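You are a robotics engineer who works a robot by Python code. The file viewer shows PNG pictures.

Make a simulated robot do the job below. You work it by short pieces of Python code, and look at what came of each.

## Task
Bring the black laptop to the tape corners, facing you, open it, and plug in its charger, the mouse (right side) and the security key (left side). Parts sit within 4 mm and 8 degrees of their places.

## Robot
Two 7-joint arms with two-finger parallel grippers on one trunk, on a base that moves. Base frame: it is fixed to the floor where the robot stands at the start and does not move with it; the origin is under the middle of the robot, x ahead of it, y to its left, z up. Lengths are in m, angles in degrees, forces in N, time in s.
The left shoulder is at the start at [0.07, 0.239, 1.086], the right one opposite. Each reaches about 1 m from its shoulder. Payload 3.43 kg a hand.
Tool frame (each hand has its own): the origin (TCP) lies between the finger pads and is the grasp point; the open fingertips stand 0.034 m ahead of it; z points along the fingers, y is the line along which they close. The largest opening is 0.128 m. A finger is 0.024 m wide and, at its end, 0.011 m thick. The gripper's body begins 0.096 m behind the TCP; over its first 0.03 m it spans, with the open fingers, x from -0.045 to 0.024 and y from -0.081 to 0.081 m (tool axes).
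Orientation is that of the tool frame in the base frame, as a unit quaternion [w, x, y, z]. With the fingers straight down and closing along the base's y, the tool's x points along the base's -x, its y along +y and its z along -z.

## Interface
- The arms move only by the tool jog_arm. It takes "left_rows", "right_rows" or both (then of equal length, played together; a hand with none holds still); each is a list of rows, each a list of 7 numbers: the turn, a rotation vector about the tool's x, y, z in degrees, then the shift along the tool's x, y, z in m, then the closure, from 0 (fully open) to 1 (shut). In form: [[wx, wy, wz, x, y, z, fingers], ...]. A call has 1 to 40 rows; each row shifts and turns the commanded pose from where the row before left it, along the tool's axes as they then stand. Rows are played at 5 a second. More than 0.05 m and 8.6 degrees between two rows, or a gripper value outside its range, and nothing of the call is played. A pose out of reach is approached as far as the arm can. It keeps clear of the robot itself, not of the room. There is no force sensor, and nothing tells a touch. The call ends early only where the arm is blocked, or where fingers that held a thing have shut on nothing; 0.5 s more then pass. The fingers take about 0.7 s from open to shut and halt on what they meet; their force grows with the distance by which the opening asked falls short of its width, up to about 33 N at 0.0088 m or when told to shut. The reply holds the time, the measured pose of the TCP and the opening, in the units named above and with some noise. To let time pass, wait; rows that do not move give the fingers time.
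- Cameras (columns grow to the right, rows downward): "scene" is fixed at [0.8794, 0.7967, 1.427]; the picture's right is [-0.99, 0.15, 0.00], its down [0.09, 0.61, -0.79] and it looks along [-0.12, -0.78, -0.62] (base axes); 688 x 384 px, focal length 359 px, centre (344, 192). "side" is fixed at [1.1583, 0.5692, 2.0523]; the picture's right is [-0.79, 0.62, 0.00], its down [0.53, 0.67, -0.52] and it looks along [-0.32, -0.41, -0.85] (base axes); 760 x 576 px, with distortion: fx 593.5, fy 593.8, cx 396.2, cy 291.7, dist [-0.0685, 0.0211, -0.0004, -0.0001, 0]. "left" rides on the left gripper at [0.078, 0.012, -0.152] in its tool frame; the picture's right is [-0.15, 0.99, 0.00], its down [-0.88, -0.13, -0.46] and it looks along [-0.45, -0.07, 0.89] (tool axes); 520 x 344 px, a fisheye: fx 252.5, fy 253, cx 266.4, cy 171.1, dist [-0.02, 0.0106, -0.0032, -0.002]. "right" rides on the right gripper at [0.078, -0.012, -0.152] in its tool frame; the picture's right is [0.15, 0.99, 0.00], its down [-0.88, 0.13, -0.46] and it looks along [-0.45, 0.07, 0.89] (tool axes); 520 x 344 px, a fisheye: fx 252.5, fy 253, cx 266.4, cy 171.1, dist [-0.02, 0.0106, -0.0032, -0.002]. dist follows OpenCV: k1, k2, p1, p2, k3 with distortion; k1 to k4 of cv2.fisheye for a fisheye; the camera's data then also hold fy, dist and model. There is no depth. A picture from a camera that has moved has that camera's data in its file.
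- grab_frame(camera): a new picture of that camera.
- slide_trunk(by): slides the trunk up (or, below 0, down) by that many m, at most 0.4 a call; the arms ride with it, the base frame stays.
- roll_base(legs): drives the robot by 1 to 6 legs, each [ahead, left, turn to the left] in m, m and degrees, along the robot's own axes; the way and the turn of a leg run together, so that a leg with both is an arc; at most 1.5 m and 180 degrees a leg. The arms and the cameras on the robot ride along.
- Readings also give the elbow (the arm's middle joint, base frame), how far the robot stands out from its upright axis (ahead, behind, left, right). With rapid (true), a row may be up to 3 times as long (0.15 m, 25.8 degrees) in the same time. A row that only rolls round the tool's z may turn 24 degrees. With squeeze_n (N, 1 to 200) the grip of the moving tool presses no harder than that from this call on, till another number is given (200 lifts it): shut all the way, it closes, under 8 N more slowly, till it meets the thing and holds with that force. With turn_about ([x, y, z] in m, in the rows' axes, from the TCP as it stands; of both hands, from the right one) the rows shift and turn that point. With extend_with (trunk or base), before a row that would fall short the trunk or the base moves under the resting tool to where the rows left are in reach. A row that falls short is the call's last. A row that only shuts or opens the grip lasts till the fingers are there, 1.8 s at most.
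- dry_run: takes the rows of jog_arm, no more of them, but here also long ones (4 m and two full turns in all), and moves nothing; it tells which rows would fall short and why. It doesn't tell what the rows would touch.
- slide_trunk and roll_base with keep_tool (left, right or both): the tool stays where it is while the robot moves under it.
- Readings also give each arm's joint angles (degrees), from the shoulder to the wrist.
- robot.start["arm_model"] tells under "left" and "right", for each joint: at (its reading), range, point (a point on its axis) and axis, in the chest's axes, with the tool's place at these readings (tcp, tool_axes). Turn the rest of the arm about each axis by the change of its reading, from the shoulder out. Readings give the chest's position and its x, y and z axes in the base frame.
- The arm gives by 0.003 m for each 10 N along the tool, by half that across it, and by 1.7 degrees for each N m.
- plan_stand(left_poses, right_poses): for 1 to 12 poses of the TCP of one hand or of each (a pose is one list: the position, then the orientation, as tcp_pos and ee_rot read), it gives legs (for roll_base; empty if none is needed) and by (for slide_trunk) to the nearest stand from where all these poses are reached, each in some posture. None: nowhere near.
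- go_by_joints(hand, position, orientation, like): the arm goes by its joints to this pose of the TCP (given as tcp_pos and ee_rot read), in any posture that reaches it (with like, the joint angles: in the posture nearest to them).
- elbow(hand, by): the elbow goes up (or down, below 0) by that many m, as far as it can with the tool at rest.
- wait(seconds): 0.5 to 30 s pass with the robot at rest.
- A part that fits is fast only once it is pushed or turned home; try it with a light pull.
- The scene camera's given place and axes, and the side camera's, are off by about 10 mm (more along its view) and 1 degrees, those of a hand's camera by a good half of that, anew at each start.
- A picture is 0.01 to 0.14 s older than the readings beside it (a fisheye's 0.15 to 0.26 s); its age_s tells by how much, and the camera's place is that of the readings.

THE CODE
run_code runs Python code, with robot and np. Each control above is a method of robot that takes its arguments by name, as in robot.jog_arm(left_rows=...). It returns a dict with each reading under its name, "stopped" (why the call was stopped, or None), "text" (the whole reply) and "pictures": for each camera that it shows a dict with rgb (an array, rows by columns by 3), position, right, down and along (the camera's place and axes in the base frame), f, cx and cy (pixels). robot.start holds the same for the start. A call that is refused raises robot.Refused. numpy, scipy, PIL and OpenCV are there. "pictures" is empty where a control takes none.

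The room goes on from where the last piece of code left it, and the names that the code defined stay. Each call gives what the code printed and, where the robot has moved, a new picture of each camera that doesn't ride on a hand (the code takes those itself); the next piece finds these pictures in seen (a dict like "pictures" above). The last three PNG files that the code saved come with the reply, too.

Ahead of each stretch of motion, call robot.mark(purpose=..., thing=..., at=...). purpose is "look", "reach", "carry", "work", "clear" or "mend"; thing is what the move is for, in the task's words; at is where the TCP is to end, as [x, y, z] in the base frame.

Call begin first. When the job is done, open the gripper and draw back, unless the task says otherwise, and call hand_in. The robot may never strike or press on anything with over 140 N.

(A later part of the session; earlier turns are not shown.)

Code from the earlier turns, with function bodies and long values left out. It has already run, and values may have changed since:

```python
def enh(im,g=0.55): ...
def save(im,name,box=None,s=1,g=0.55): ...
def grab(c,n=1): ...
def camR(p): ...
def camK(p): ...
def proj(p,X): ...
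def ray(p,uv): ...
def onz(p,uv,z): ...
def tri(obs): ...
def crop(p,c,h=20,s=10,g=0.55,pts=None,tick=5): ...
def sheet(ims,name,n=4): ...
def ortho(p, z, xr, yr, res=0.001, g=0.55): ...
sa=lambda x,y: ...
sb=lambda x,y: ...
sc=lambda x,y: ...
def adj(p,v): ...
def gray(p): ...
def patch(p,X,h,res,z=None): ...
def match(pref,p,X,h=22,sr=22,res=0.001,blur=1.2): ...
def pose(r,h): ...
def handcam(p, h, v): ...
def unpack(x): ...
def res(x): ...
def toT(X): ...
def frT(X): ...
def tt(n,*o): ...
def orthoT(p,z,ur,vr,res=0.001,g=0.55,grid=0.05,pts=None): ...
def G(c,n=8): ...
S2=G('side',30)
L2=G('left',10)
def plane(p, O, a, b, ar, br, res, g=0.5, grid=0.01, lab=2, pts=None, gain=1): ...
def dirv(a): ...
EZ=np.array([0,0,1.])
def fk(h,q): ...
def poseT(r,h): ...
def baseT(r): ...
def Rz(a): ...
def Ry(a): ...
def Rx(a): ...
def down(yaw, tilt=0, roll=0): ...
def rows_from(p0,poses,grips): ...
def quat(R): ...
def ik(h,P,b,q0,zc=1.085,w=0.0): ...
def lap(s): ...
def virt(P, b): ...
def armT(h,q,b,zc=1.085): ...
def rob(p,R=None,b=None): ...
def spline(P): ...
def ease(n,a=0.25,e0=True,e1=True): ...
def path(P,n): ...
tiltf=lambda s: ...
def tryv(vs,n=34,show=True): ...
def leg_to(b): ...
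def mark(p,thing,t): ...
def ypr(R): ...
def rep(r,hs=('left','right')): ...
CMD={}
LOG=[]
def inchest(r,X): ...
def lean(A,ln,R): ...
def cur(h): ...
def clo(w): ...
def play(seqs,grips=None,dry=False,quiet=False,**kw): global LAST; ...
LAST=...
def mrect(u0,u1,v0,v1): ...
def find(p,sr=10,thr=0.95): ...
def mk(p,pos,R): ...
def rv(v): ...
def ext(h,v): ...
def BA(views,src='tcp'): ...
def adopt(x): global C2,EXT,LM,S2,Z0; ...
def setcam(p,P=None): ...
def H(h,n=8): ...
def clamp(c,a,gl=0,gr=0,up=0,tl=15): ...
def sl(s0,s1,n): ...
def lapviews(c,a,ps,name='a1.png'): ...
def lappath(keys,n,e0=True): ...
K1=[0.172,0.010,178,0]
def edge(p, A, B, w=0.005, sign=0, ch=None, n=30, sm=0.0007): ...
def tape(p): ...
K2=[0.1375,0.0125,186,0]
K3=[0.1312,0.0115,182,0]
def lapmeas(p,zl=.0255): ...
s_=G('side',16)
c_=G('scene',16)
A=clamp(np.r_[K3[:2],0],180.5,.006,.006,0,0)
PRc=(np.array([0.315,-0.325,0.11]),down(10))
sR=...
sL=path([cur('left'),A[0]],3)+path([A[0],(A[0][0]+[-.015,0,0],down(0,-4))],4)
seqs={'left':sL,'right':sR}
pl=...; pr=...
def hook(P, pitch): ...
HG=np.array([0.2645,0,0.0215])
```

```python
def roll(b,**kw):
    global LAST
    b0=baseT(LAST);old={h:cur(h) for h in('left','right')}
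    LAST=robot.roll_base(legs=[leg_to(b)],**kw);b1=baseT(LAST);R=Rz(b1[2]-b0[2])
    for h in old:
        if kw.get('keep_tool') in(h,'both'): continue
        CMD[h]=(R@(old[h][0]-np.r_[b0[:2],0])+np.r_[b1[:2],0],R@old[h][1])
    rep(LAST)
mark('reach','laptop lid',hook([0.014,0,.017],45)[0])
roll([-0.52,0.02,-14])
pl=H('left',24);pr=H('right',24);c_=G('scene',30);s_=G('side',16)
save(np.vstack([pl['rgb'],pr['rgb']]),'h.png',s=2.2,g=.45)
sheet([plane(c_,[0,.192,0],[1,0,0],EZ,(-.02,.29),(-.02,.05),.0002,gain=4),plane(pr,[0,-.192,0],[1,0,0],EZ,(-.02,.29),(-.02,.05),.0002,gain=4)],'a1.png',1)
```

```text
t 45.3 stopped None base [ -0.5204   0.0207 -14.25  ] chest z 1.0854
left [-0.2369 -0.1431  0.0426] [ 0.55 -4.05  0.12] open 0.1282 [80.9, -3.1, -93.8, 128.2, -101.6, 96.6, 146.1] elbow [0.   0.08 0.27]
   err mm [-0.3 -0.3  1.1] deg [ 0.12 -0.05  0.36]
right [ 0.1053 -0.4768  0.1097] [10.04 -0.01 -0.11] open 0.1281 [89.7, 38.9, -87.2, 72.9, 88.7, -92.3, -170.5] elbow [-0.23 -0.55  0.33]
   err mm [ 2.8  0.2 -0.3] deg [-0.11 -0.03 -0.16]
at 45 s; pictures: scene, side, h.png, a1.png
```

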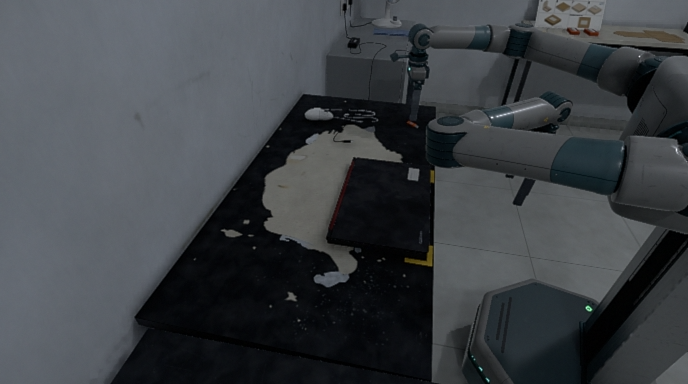

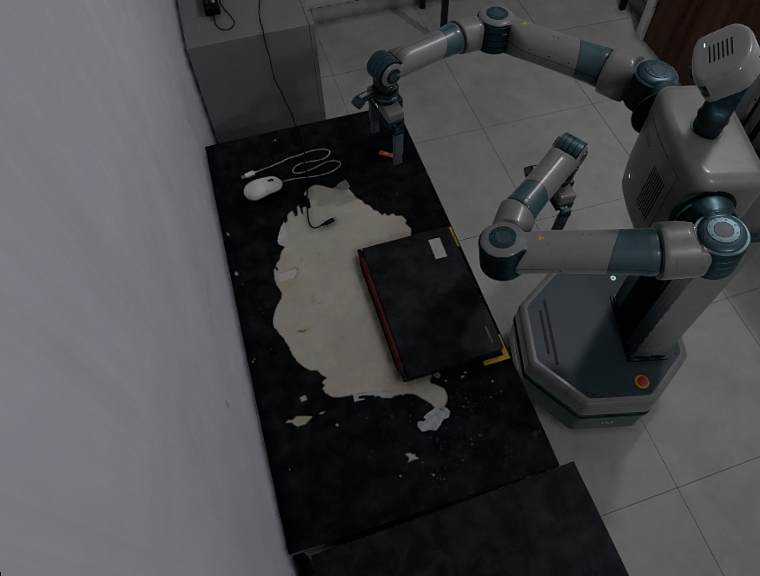

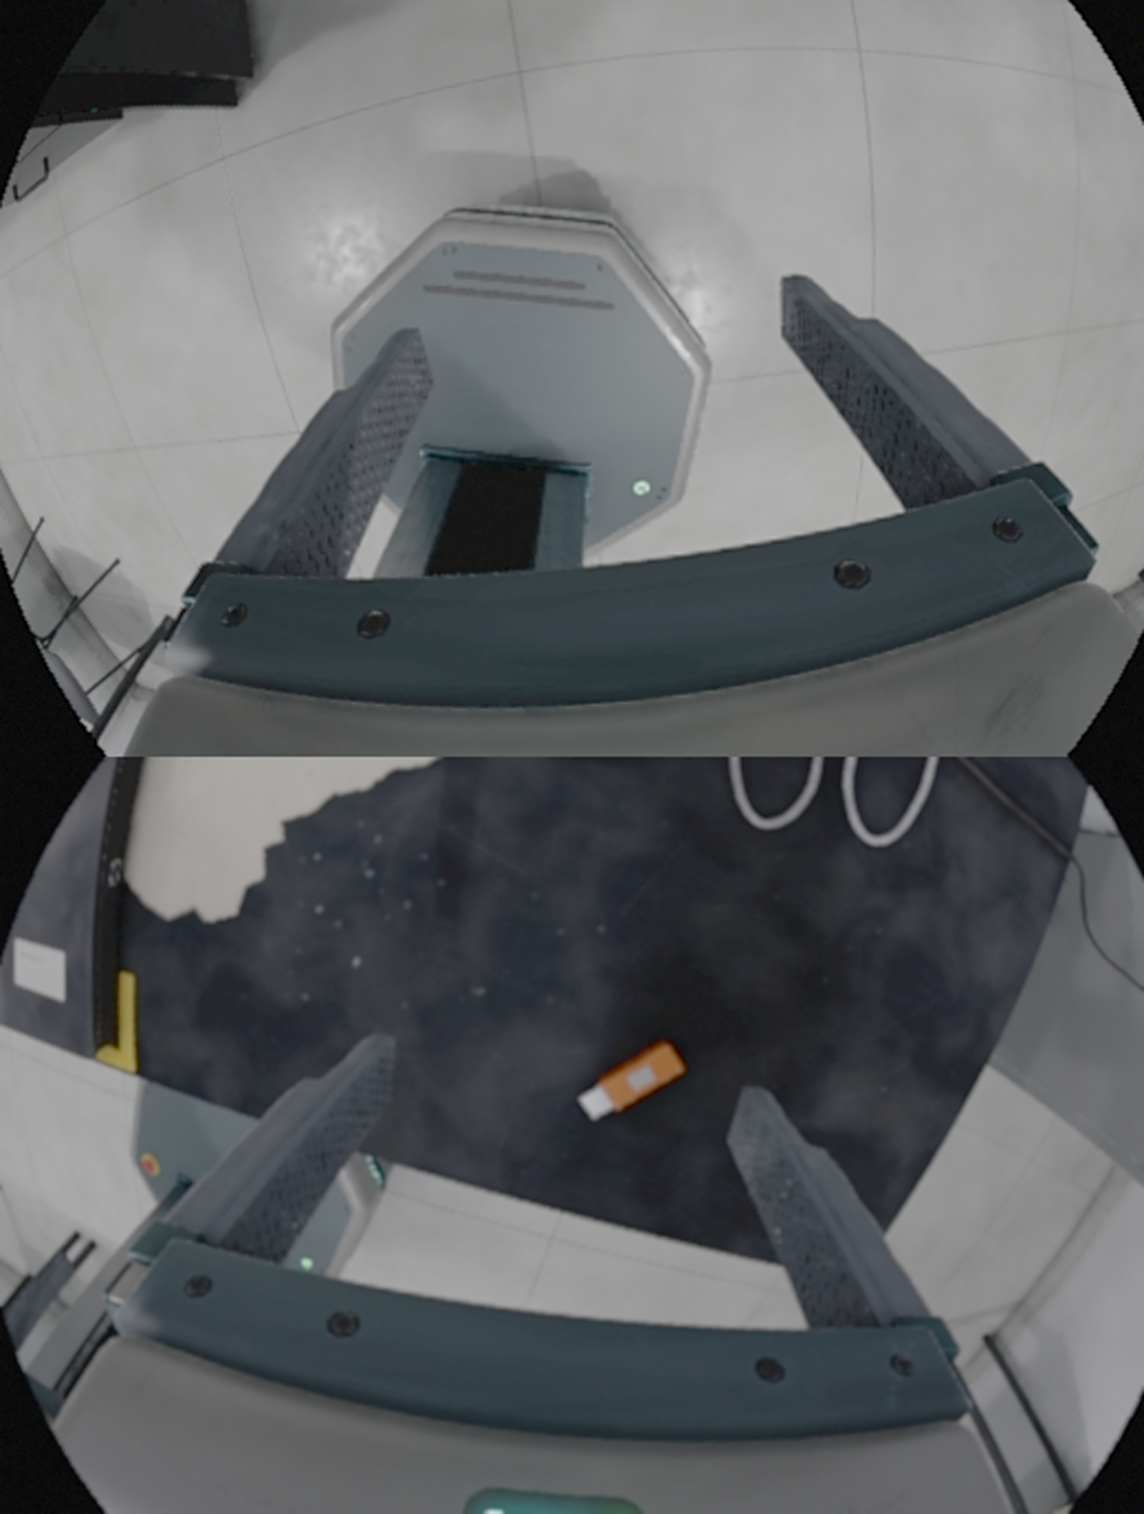

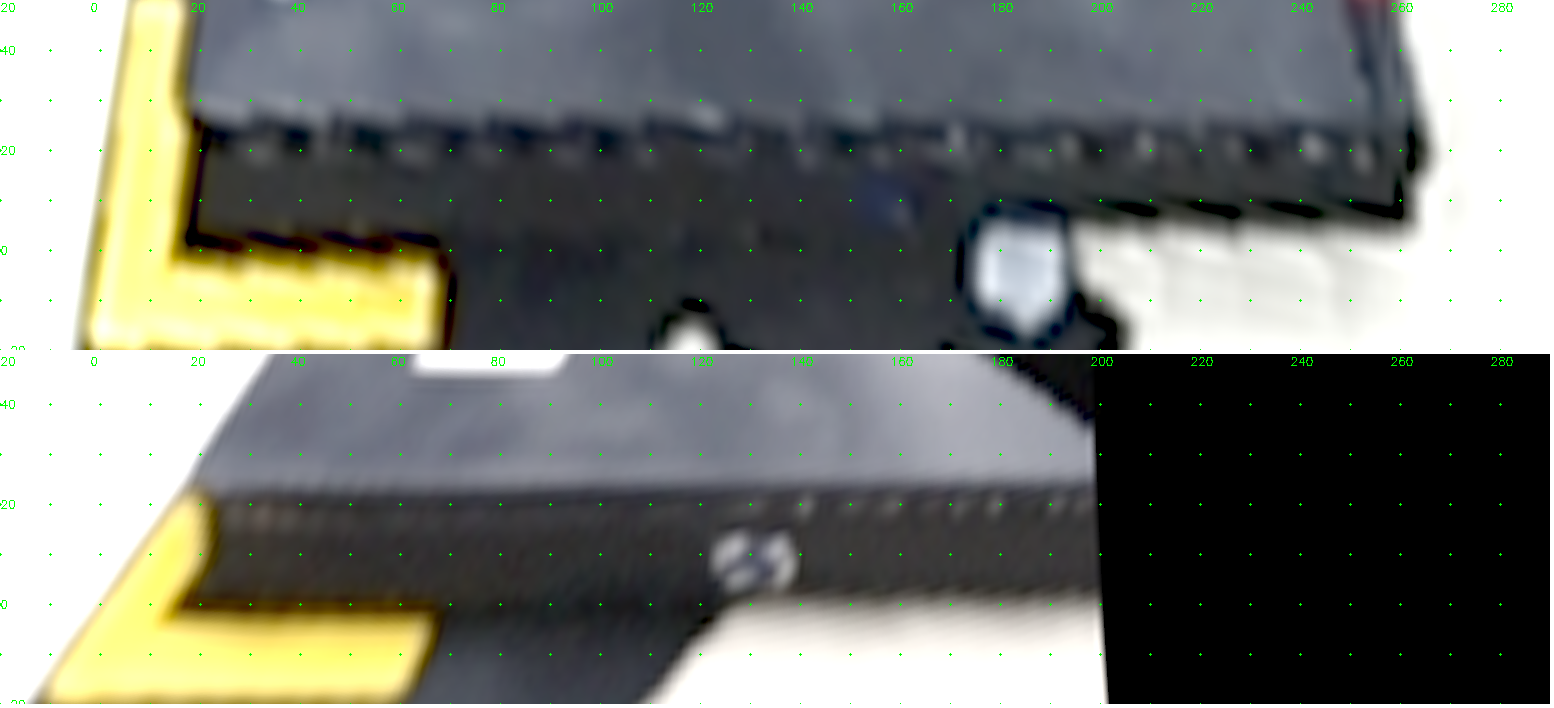

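```python
Pk=hook([-0.055,0.0,.008],43)
seqs={'left':path([cur('left'),Pk],11)}
mark('reach','laptop lid',Pk[0])
if play(seqs,dry=True):
    play(seqs);pl=H('left',24);save(pl['rgb'],'h.png',s=2.5,g=.42)
    sheet([plane(pl,[0.014,0,0],[0,-1,0],EZ,(-.22,.22),(-.03,.05),.00028,gain=4),plane(pl,[0.014,0,0],[0,-1,0],EZ,(-.09,.09),(-.02,.04),.00012,gain=5)],'a1.png',1)
```

```text
11 rows, max 5.3 0.025 left hand would fall short: row 10 (row 10: joint 4 at its end (1 is at the shoulder); short by 0.014 m and 3.0 degrees; the last pose is in reach with the trunk moved by 0.05 m; with extend_with the robot looks for a place from which the rows are in reach)
at 45 s; pictures: scene, side
```

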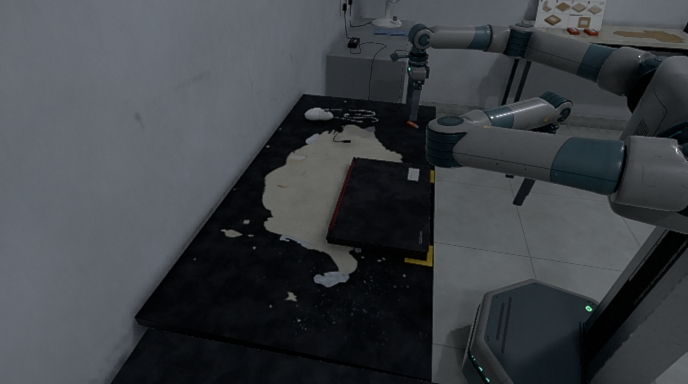

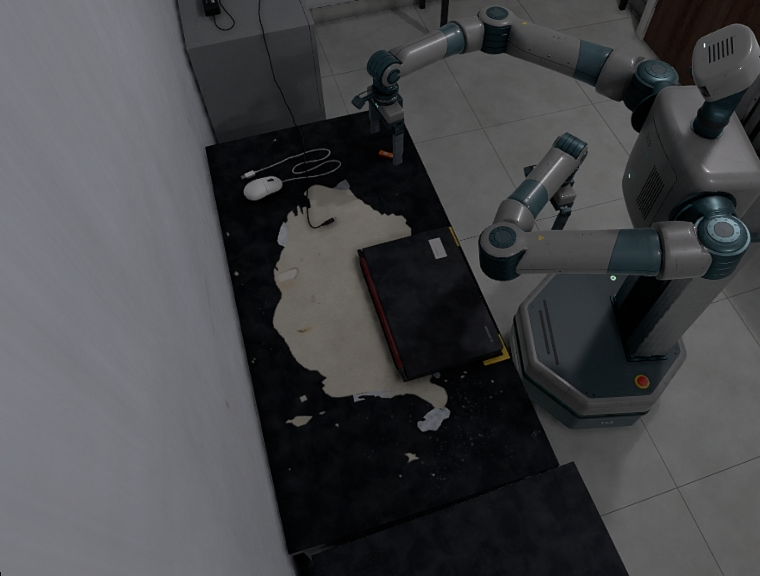

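```python
Pk=hook([-0.045,-0.04,.008],44)
seqs={'left':path([cur('left'),Pk],11)}
mark('reach','laptop lid',Pk[0])
if play(seqs,dry=True):
    play(seqs);pl=H('left',24);save(pl['rgb'],'h.png',s=2.5,g=.42)
    sheet([plane(pl,[0.014,0,0],[0,-1,0],EZ,(-.22,.22),(-.03,.05),.00028,gain=4),plane(pl,[0.014,0,0],[0,-1,0],EZ,(-.09,.09),(-.02,.04),.00012,gain=5)],'a1.png',1)
```

```text
11 rows, max 5.1 0.023 every row is in reach
t 48.0 stopped None base [ -0.5204   0.0207 -14.25  ] chest z 1.0813
left [-0.0788 -0.0386  0.0255] [  0.24 -46.02   0.23] open 0.1282 [91.3, 1.3, -122.4, 139.5, -132.3, 111.5, 157.3] elbow [0.02 0.11 0.33]
   err mm [-1.   1.4  2.5] deg [ 0.16 -0.02  0.41]
{"left joints allow a turn about the tool's z of": [120.0, -20.0]}
at 48 s; pictures: scene, side, h.png, a1.png
```

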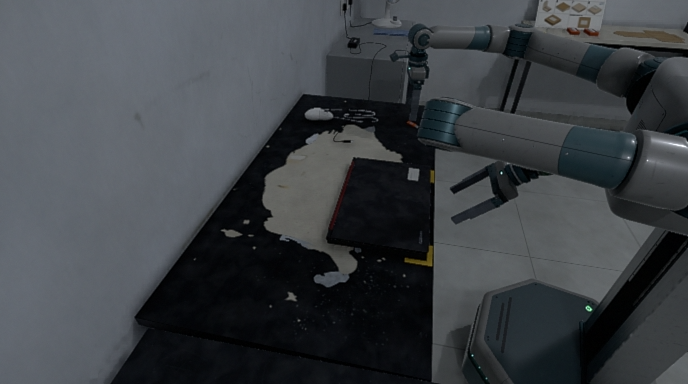

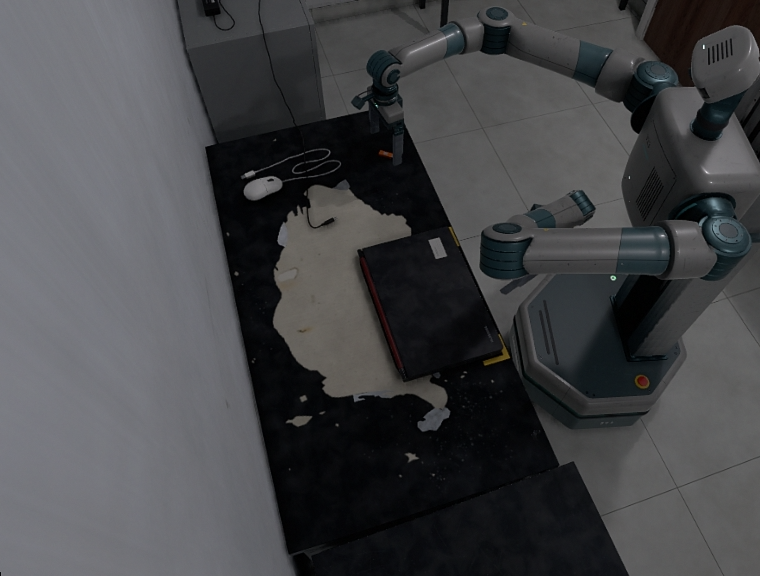

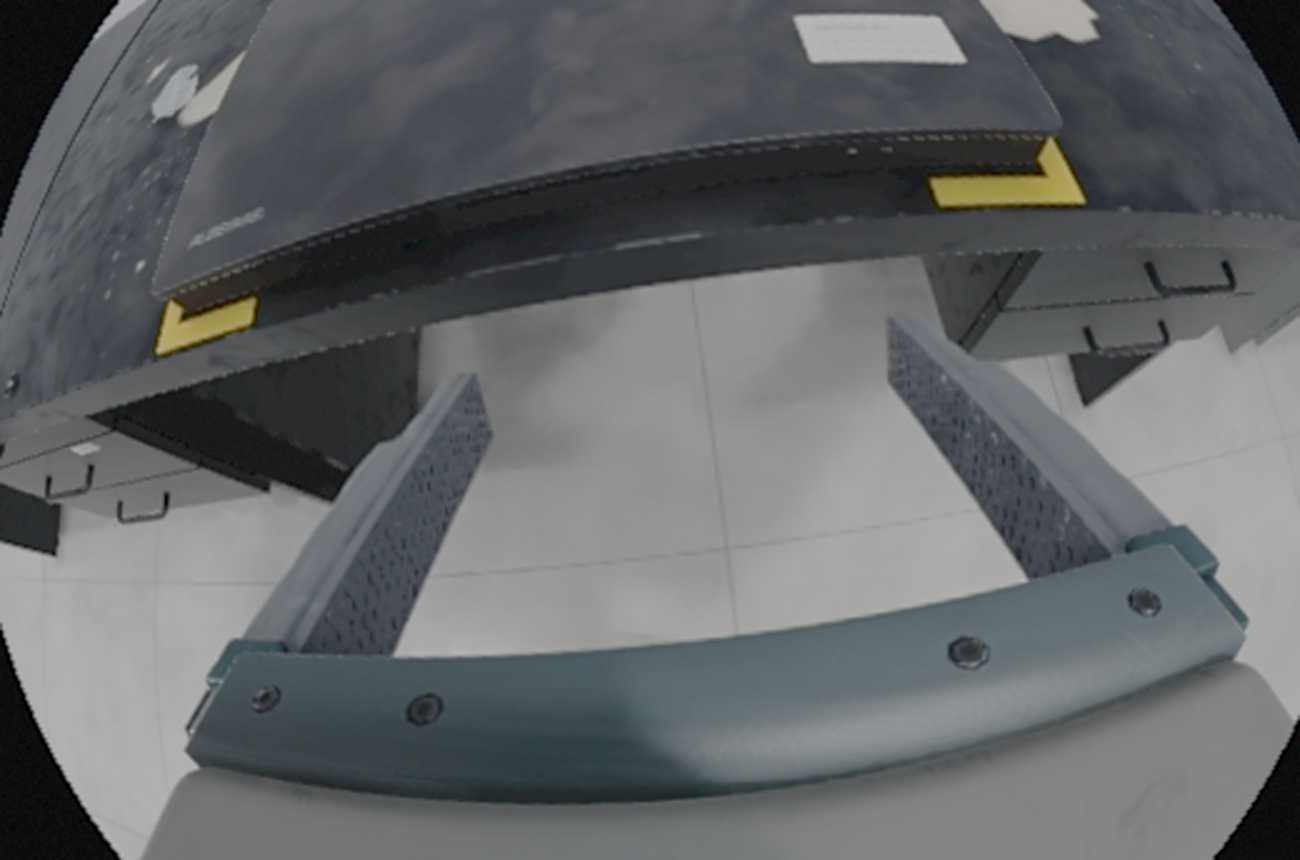

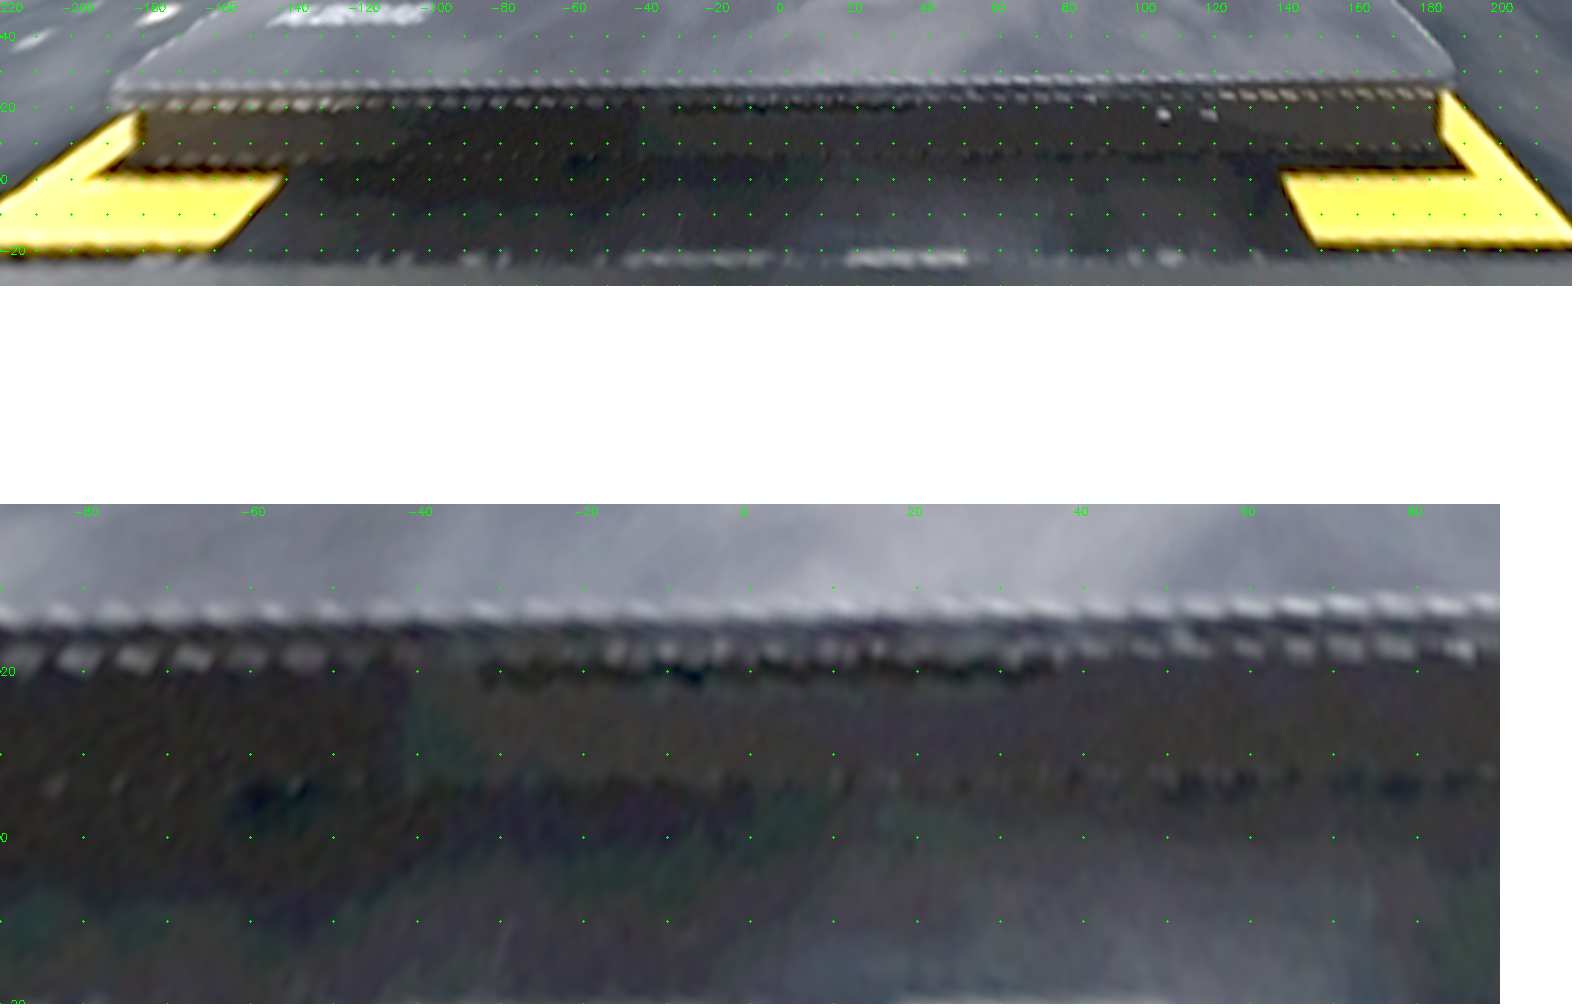

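```python
Pk=hook([0.001,-0.008,.0145],51)
seqs={'left':path([cur('left'),Pk],7)}
mark('reach','laptop lid',Pk[0])
def tapepts(p):
    z=Z0;o=[]
    for s in(1,-1):
        vi=edge(p,(.02,s*.194,z),(.028,s*.194,z),w=.006)[1];vo=edge(p,(.0,s*.208,z),(.028,s*.208,z),w=.006)[1]
        ui=edge(p,(.0135,s*.148,z),(.0135,s*.185,z),w=.006)[0];uo=edge(p,(0,s*.148,z),(0,s*.185,z),w=.006,ch=0)[0]
        ve=edge(p,(.003,s*.139,z),(.009,s*.139,z),w=.006)[1]
        o.append([vi,vo,ve,ui,uo])
    return (np.array(o)*1000).round(1)
print(tapepts(S2),tapepts(L2),tapepts(pl),sep='\n')
if play(seqs,{'left':list(np.linspace(.2,clo(.012),5))},dry=True):
    play(seqs,{'left':list(np.linspace(.2,clo(.012),5))});pl=H('left',24);save(pl['rgb'],'h.png',s=2.5,g=.42);print(tapepts(pl))
    c_=G('scene',24)
    sheet([plane(pl,[0.014,0,0],[0,-1,0],EZ,(-.22,.22),(-.03,.05),.00028,gain=4),plane(c_,[0,0.005,0],[1,0,0],EZ,(-.1,.1),(-.02,.06),.0002,gain=2)],'a1.png',1)
```

```text
[[ 195.5  208.2  140.5   12.7   -0.1]
 [-193.5 -205.9 -138.5   13.5    1.5]]
[[ 195.3  208.8  140.6   12.9   -0. ]
 [-194.  -207.  -138.8   14.     1. ]]
[[ 198.2  210.1  141.6   14.1    1.1]
 [-195.  -207.6 -139.5   14.8    1.9]]
7 rows, max 1.3 0.011 every row is in reach
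t 49.8 stopped None base [ -0.5204   0.0207 -14.25  ] chest z 1.0849
left [-0.0297 -0.0062  0.0365] [  0.22 -39.22   0.29] open 0.0122 [96.8, 14.0, -122.1, 139.5, -132.7, 98.1, 146.1] elbow [0.04 0.2  0.37]
   err mm [0.  1.8 3.2] deg [ 0.23 -0.22  0.41]
{"left joints allow a turn about the tool's z of": [340.0, -40.0]}
[[ 197.2  209.3  140.8   13.7    0.9]
 [-195.9 -208.2 -140.2   14.5    1.8]]
at 50 s; pictures: scene, side, h.png, a1.png
```

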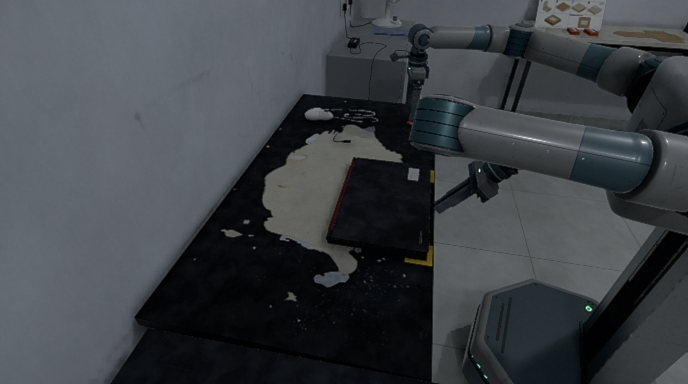

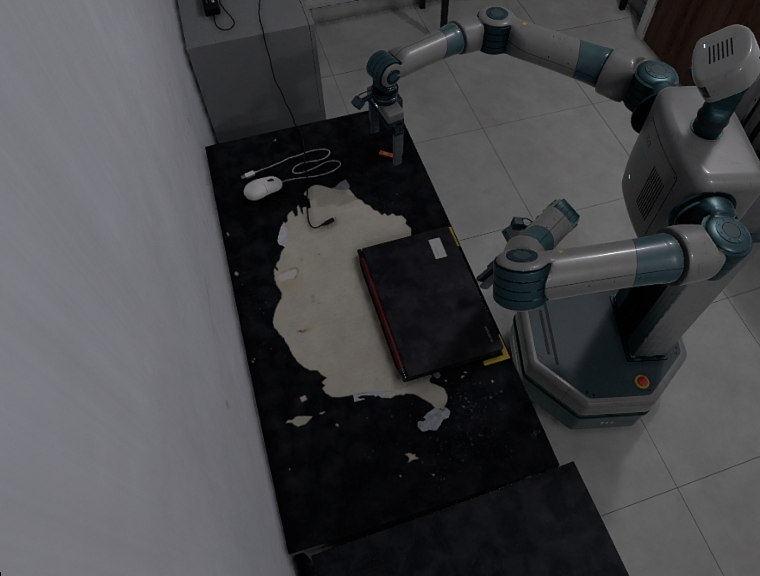

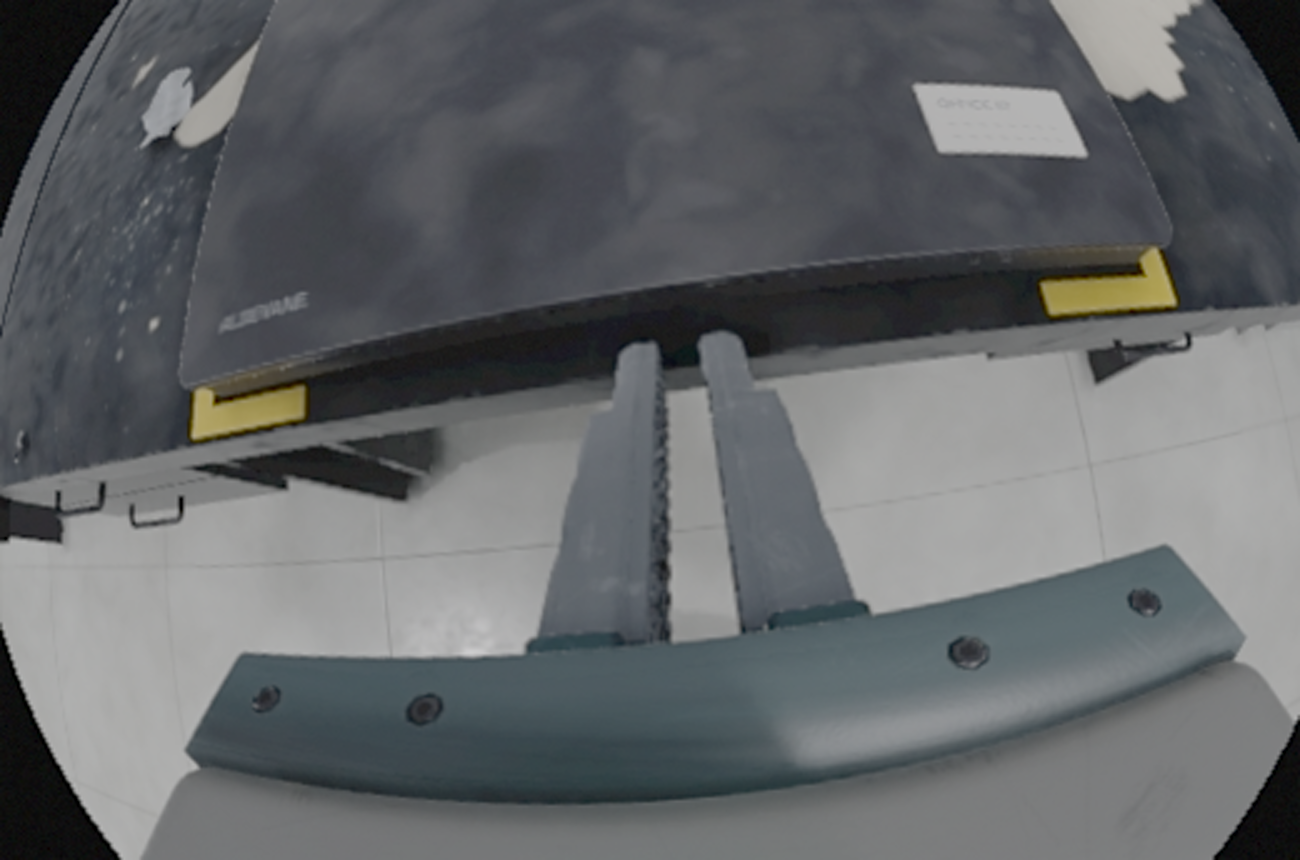

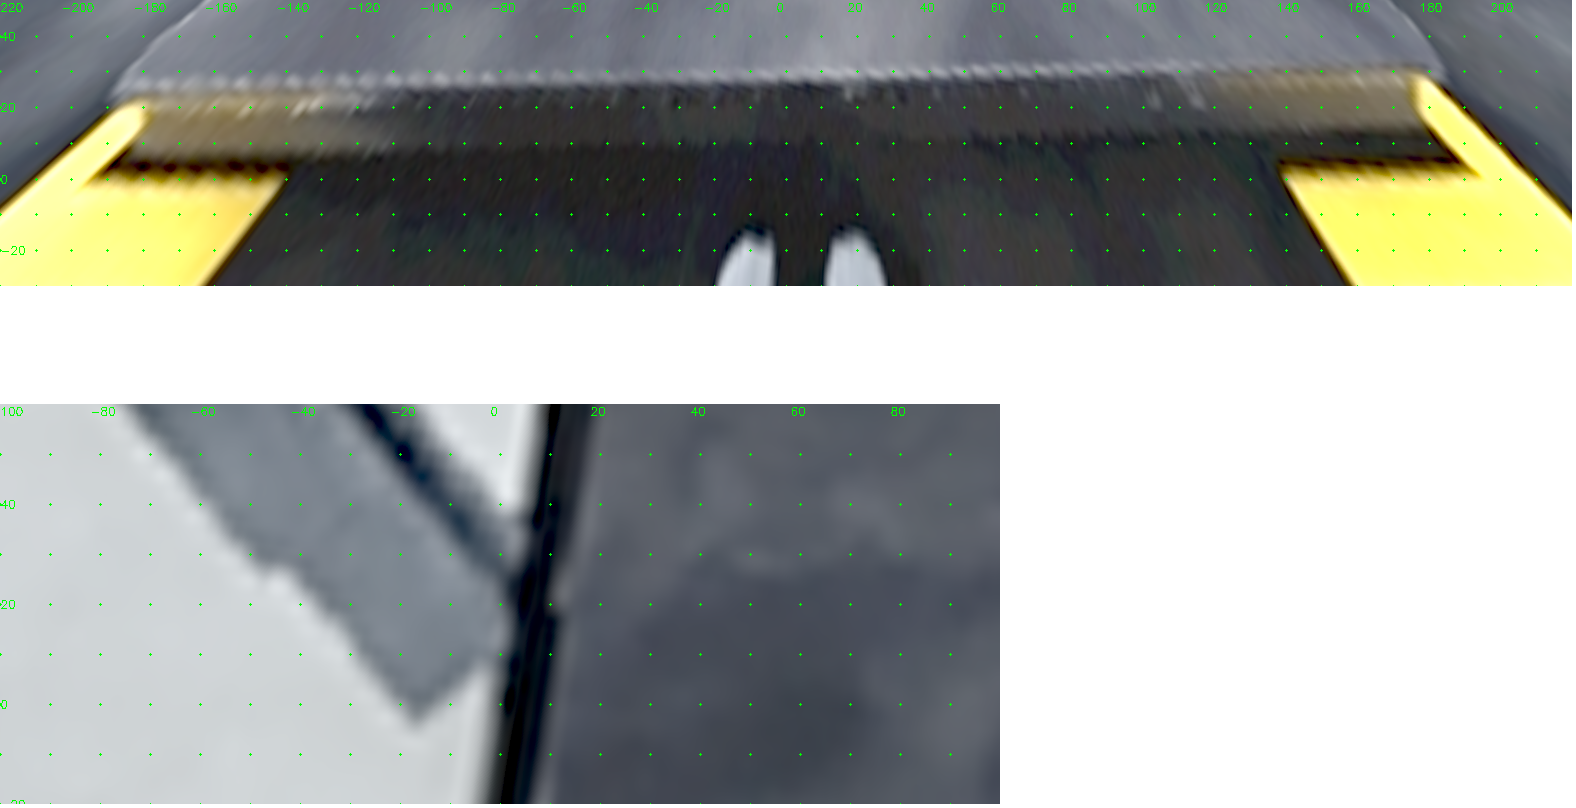

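```python
Pk=hook([0.0182,-0.003,.0133],51)
seqs={'left':path([cur('left'),Pk],5)}
mark('reach','laptop lid',Pk[0])
def stick(p,zl=.0255):
    return np.array([edge(p,(.083,-.11,zl),(.083,-.15,zl),w=.009)[0],edge(p,(.06,-.099,zl),(.075,-.099,zl),w=.009)[1],edge(p,(.15,-.19,zl),(.24,-.19,zl),w=.009)[1]])*1000
print(stick(G('side',16)))
play(seqs);pl=H('left',24);print(tapepts(pl));s_=G('side',16);print(stick(s_))
sheet([crop(pl,(270,140),(70,40),10,g=.4)],'a1.png',1)
```

```text
[  82.9 -100.4 -191. ]
t 51.0 stopped None base [ -0.5205   0.0207 -14.25  ] chest z 1.0844
left [-0.0168 -0.0013  0.0347] [ -0.02 -38.94  -0.04] open 0.0123 [97.3, 16.2, -122.4, 138.4, -133.6, 95.8, 143.3] elbow [0.04 0.22 0.37]
   err mm [-4.3  1.7  2.6] deg [-0.03  0.06 -0.05]
{"left joints allow a turn about the tool's z of": [340.0, -50.0]}
[[ 198.1  207.1  139.9   13.2    0.6]
 [-197.8 -207.6 -139.4   12.8    0.2]]
[  82.9 -100.4 -191. ]
at 51 s; pictures: scene, side, a1.png
```

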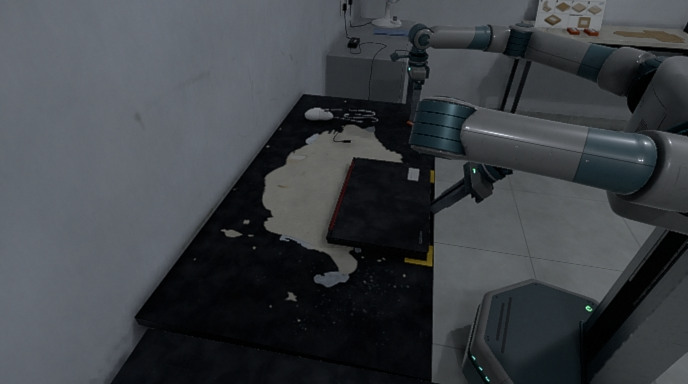

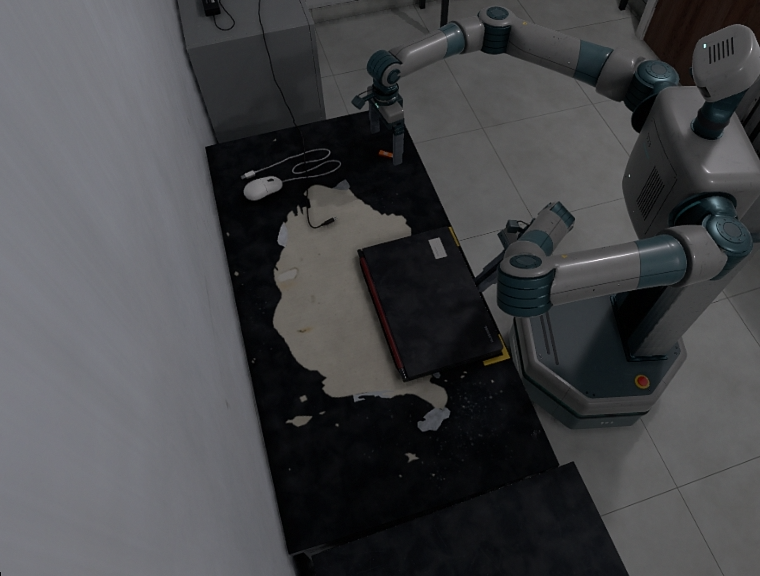

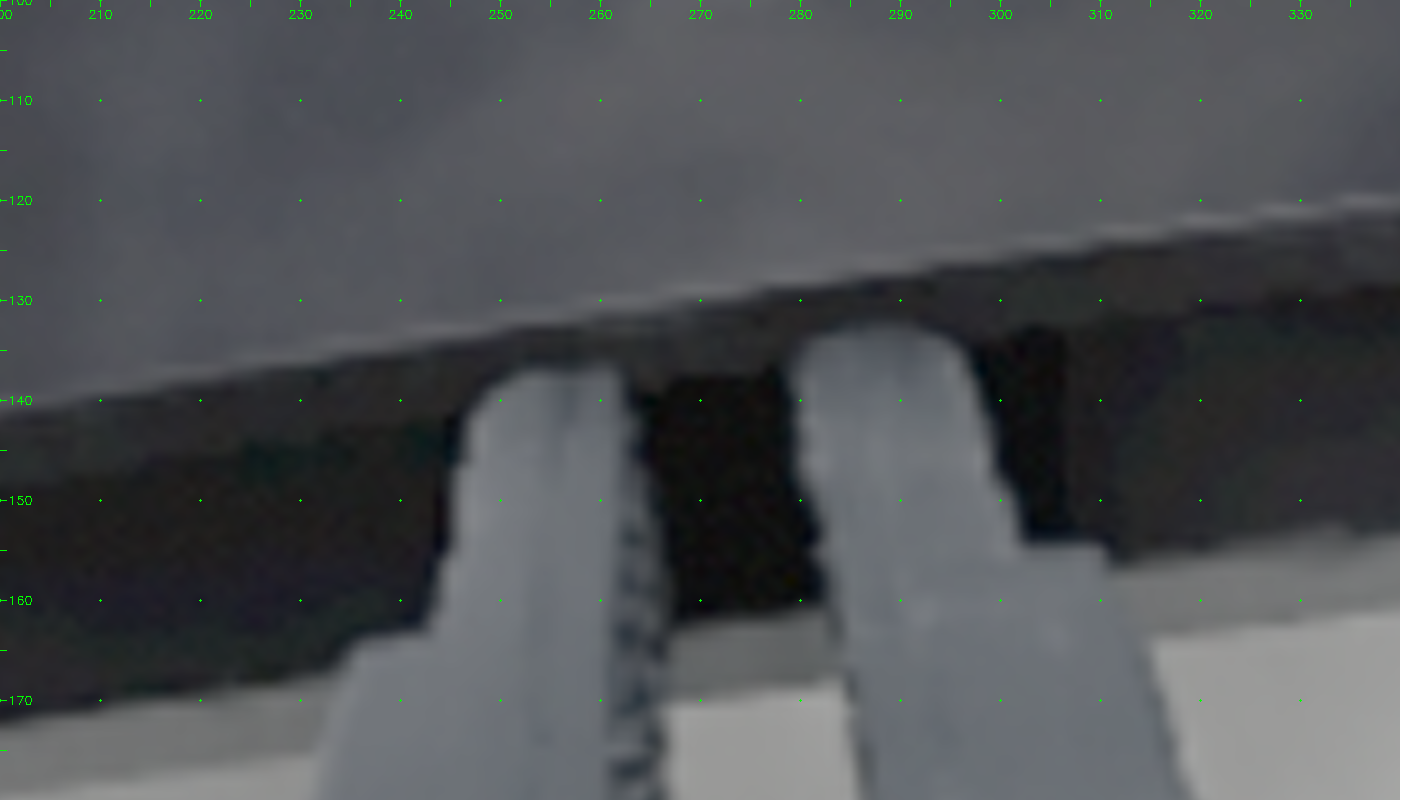

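```python
c_=G('scene',30);pr=H('right',30)
t,R=poseT(LAST,'left')
def fing(y): return [(t+R@[x,y,z])[[0,2]] for x in(-.012,.012) for z in(.034,.014)]
print(fing(0))
sheet([plane(c_,[0,0.011,0],[1,0,0],EZ,(-.05,.05),(-.03,.05),.00015,gain=2,pts=fing(0),lab=1),plane(pr,[0,-0.013,0],[1,0,0],EZ,(-.05,.05),(-.03,.05),.00015,gain=2,pts=fing(0),lab=1)],'a1.png',2)
lv=[p for p in LOG if p['name']=='left' and p['t']>47]
sheet([plane(p,[0.014,0,0],[0,-1,0],EZ,ar,(-.005,.04),.0001,gain=5,lab=1) for p in lv[:2] for ar in((-.06,.0),(0,.06),(.15,.21))],'b1.png',3)
```

```text
[array([-0.0048,  0.0007]), array([-0.0173,  0.0163]), array([0.0139, 0.0158]), array([0.0013, 0.0314])]
at 51 s; pictures: a1.png, b1.png
```

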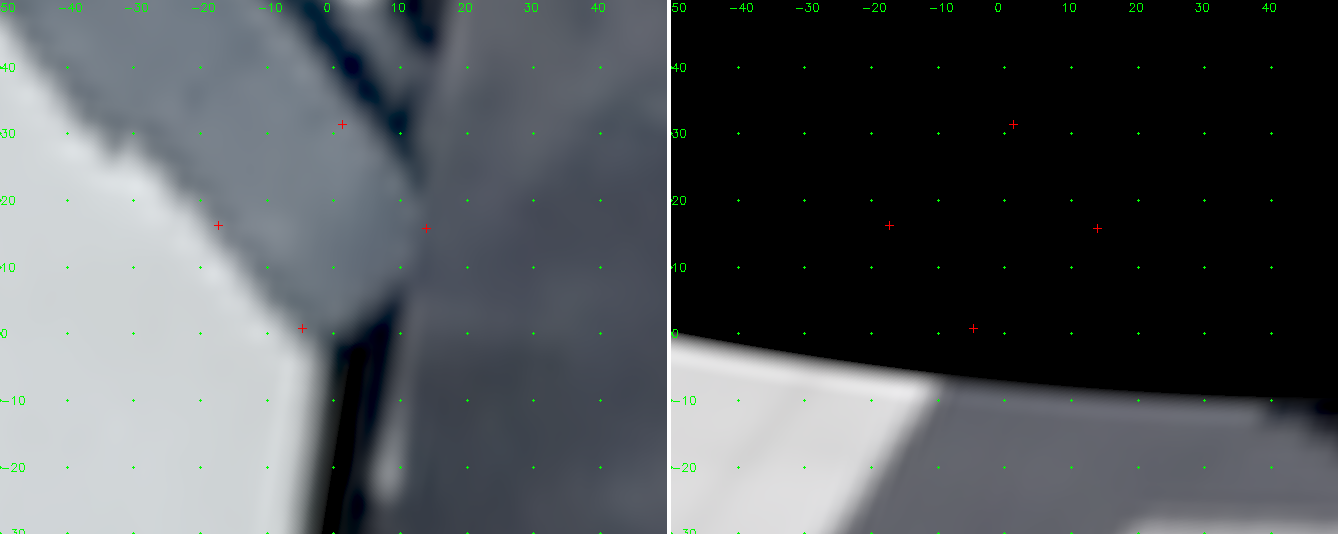

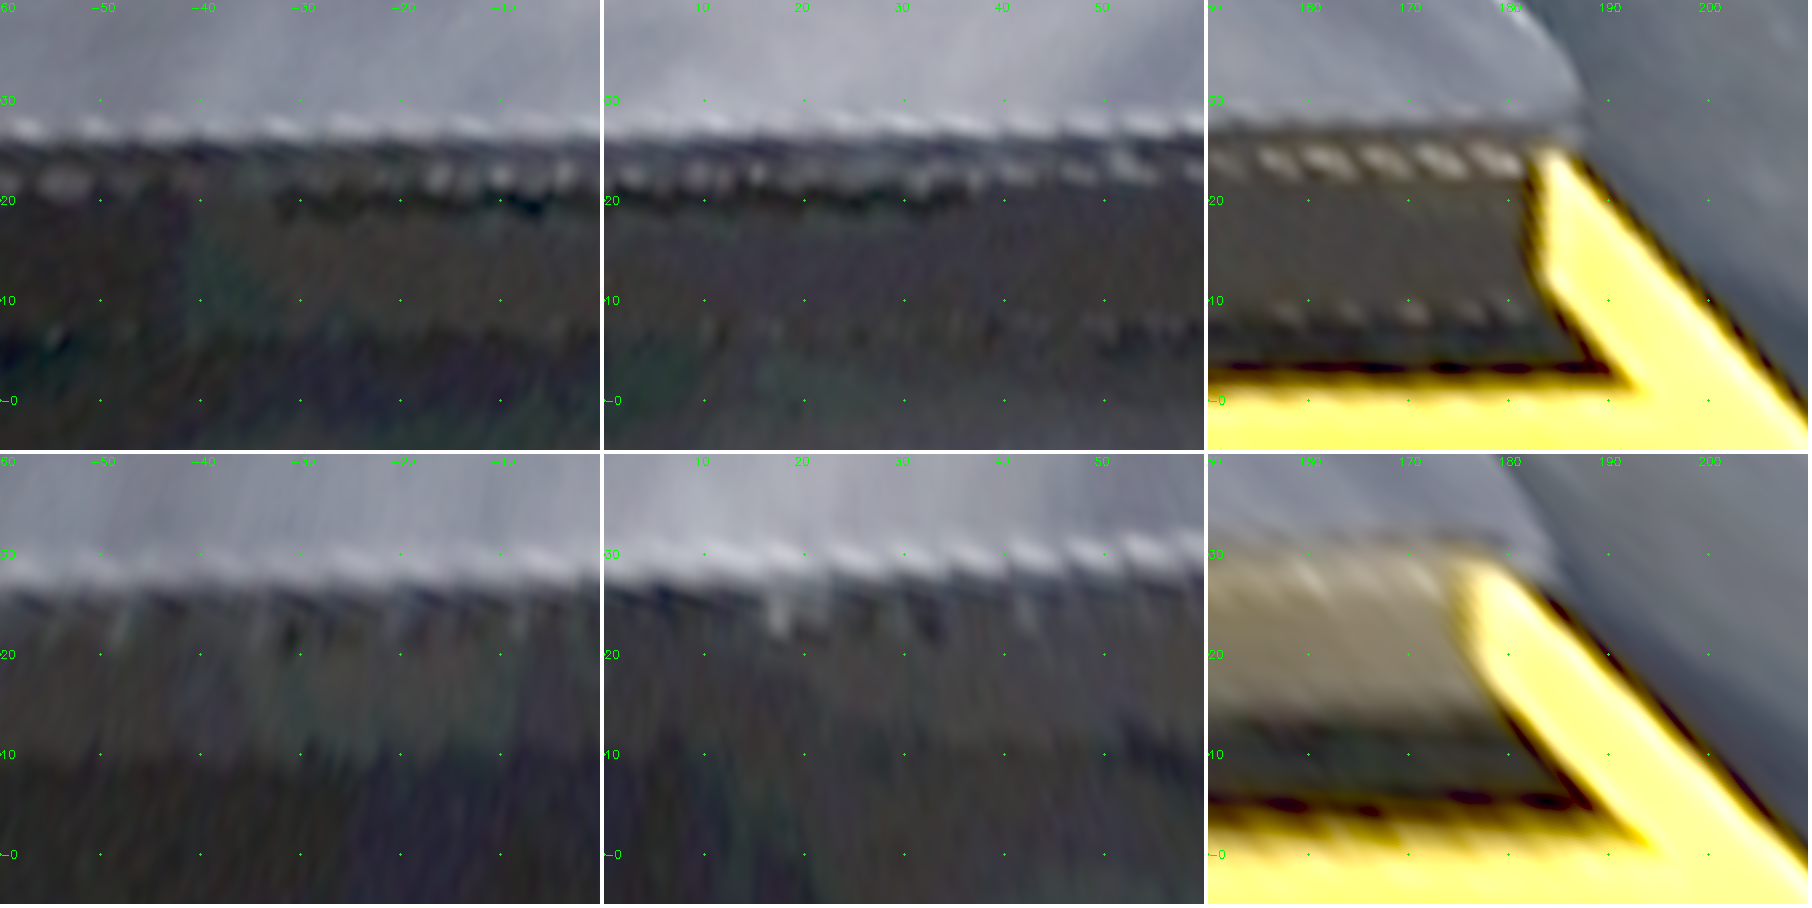

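```python
HG=np.array([0.265,-0.003,0.0192])   # hinge, in commanded coordinates
def arc(th,r,dz=0):
    a=np.radians(th);return HG+r*np.array([-np.cos(a),0,np.sin(a)])+dz*np.array([np.sin(a),0,np.cos(a)])
RP=0.265-0.0180
seq=[hook([0.0145,-.003,.0140],51),hook([0.0128,-.003,.0175],51),hook([0.0128,-.003,.0203],51),hook([0.0150,-.003,.0203],51),hook([0.0172,-.003,.0203],51),hook([0.018,-.003,.0203],51)]+[hook(arc(th,RP,.0011),51+th*.6) for th in(.4,1.1,2,2.9,3.5)]
mark('work','laptop lid',seq[-1][0])
play({'left':seq});pl=H('left',16);pr=H('right',16);c_=G('scene',24);s_=G('side',16);print(stick(s_))
sheet([plane(c_,[0,.192,0],[1,0,0],EZ,(-.02,.29),(-.02,.06),.00025,gain=4),plane(pr,[0,-.192,0],[1,0,0],EZ,(-.02,.29),(-.02,.06),.00025,gain=4),plane(pl,[0.014,0,0],[0,-1,0],EZ,(-.22,.22),(-.03,.07),.00036,gain=4)],'a1.png',1)
```

```text
t 53.7 stopped None base [ -0.5204   0.0207 -14.25  ] chest z 1.0852
left [-0.0162 -0.0003  0.0554] [  0.25 -36.32   0.02] open 0.0121 [100.5, 18.0, -120.0, 138.9, -128.5, 92.8, 141.1] elbow [0.03 0.23 0.4 ]
   err mm [-4.7  2.7  0.1] deg [0.01 0.58 0.26]
{"left joints allow a turn about the tool's z of": [330.0, -50.0]}
[  80.7 -106.7 -193.8]
at 54 s; pictures: scene, side, a1.png
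```

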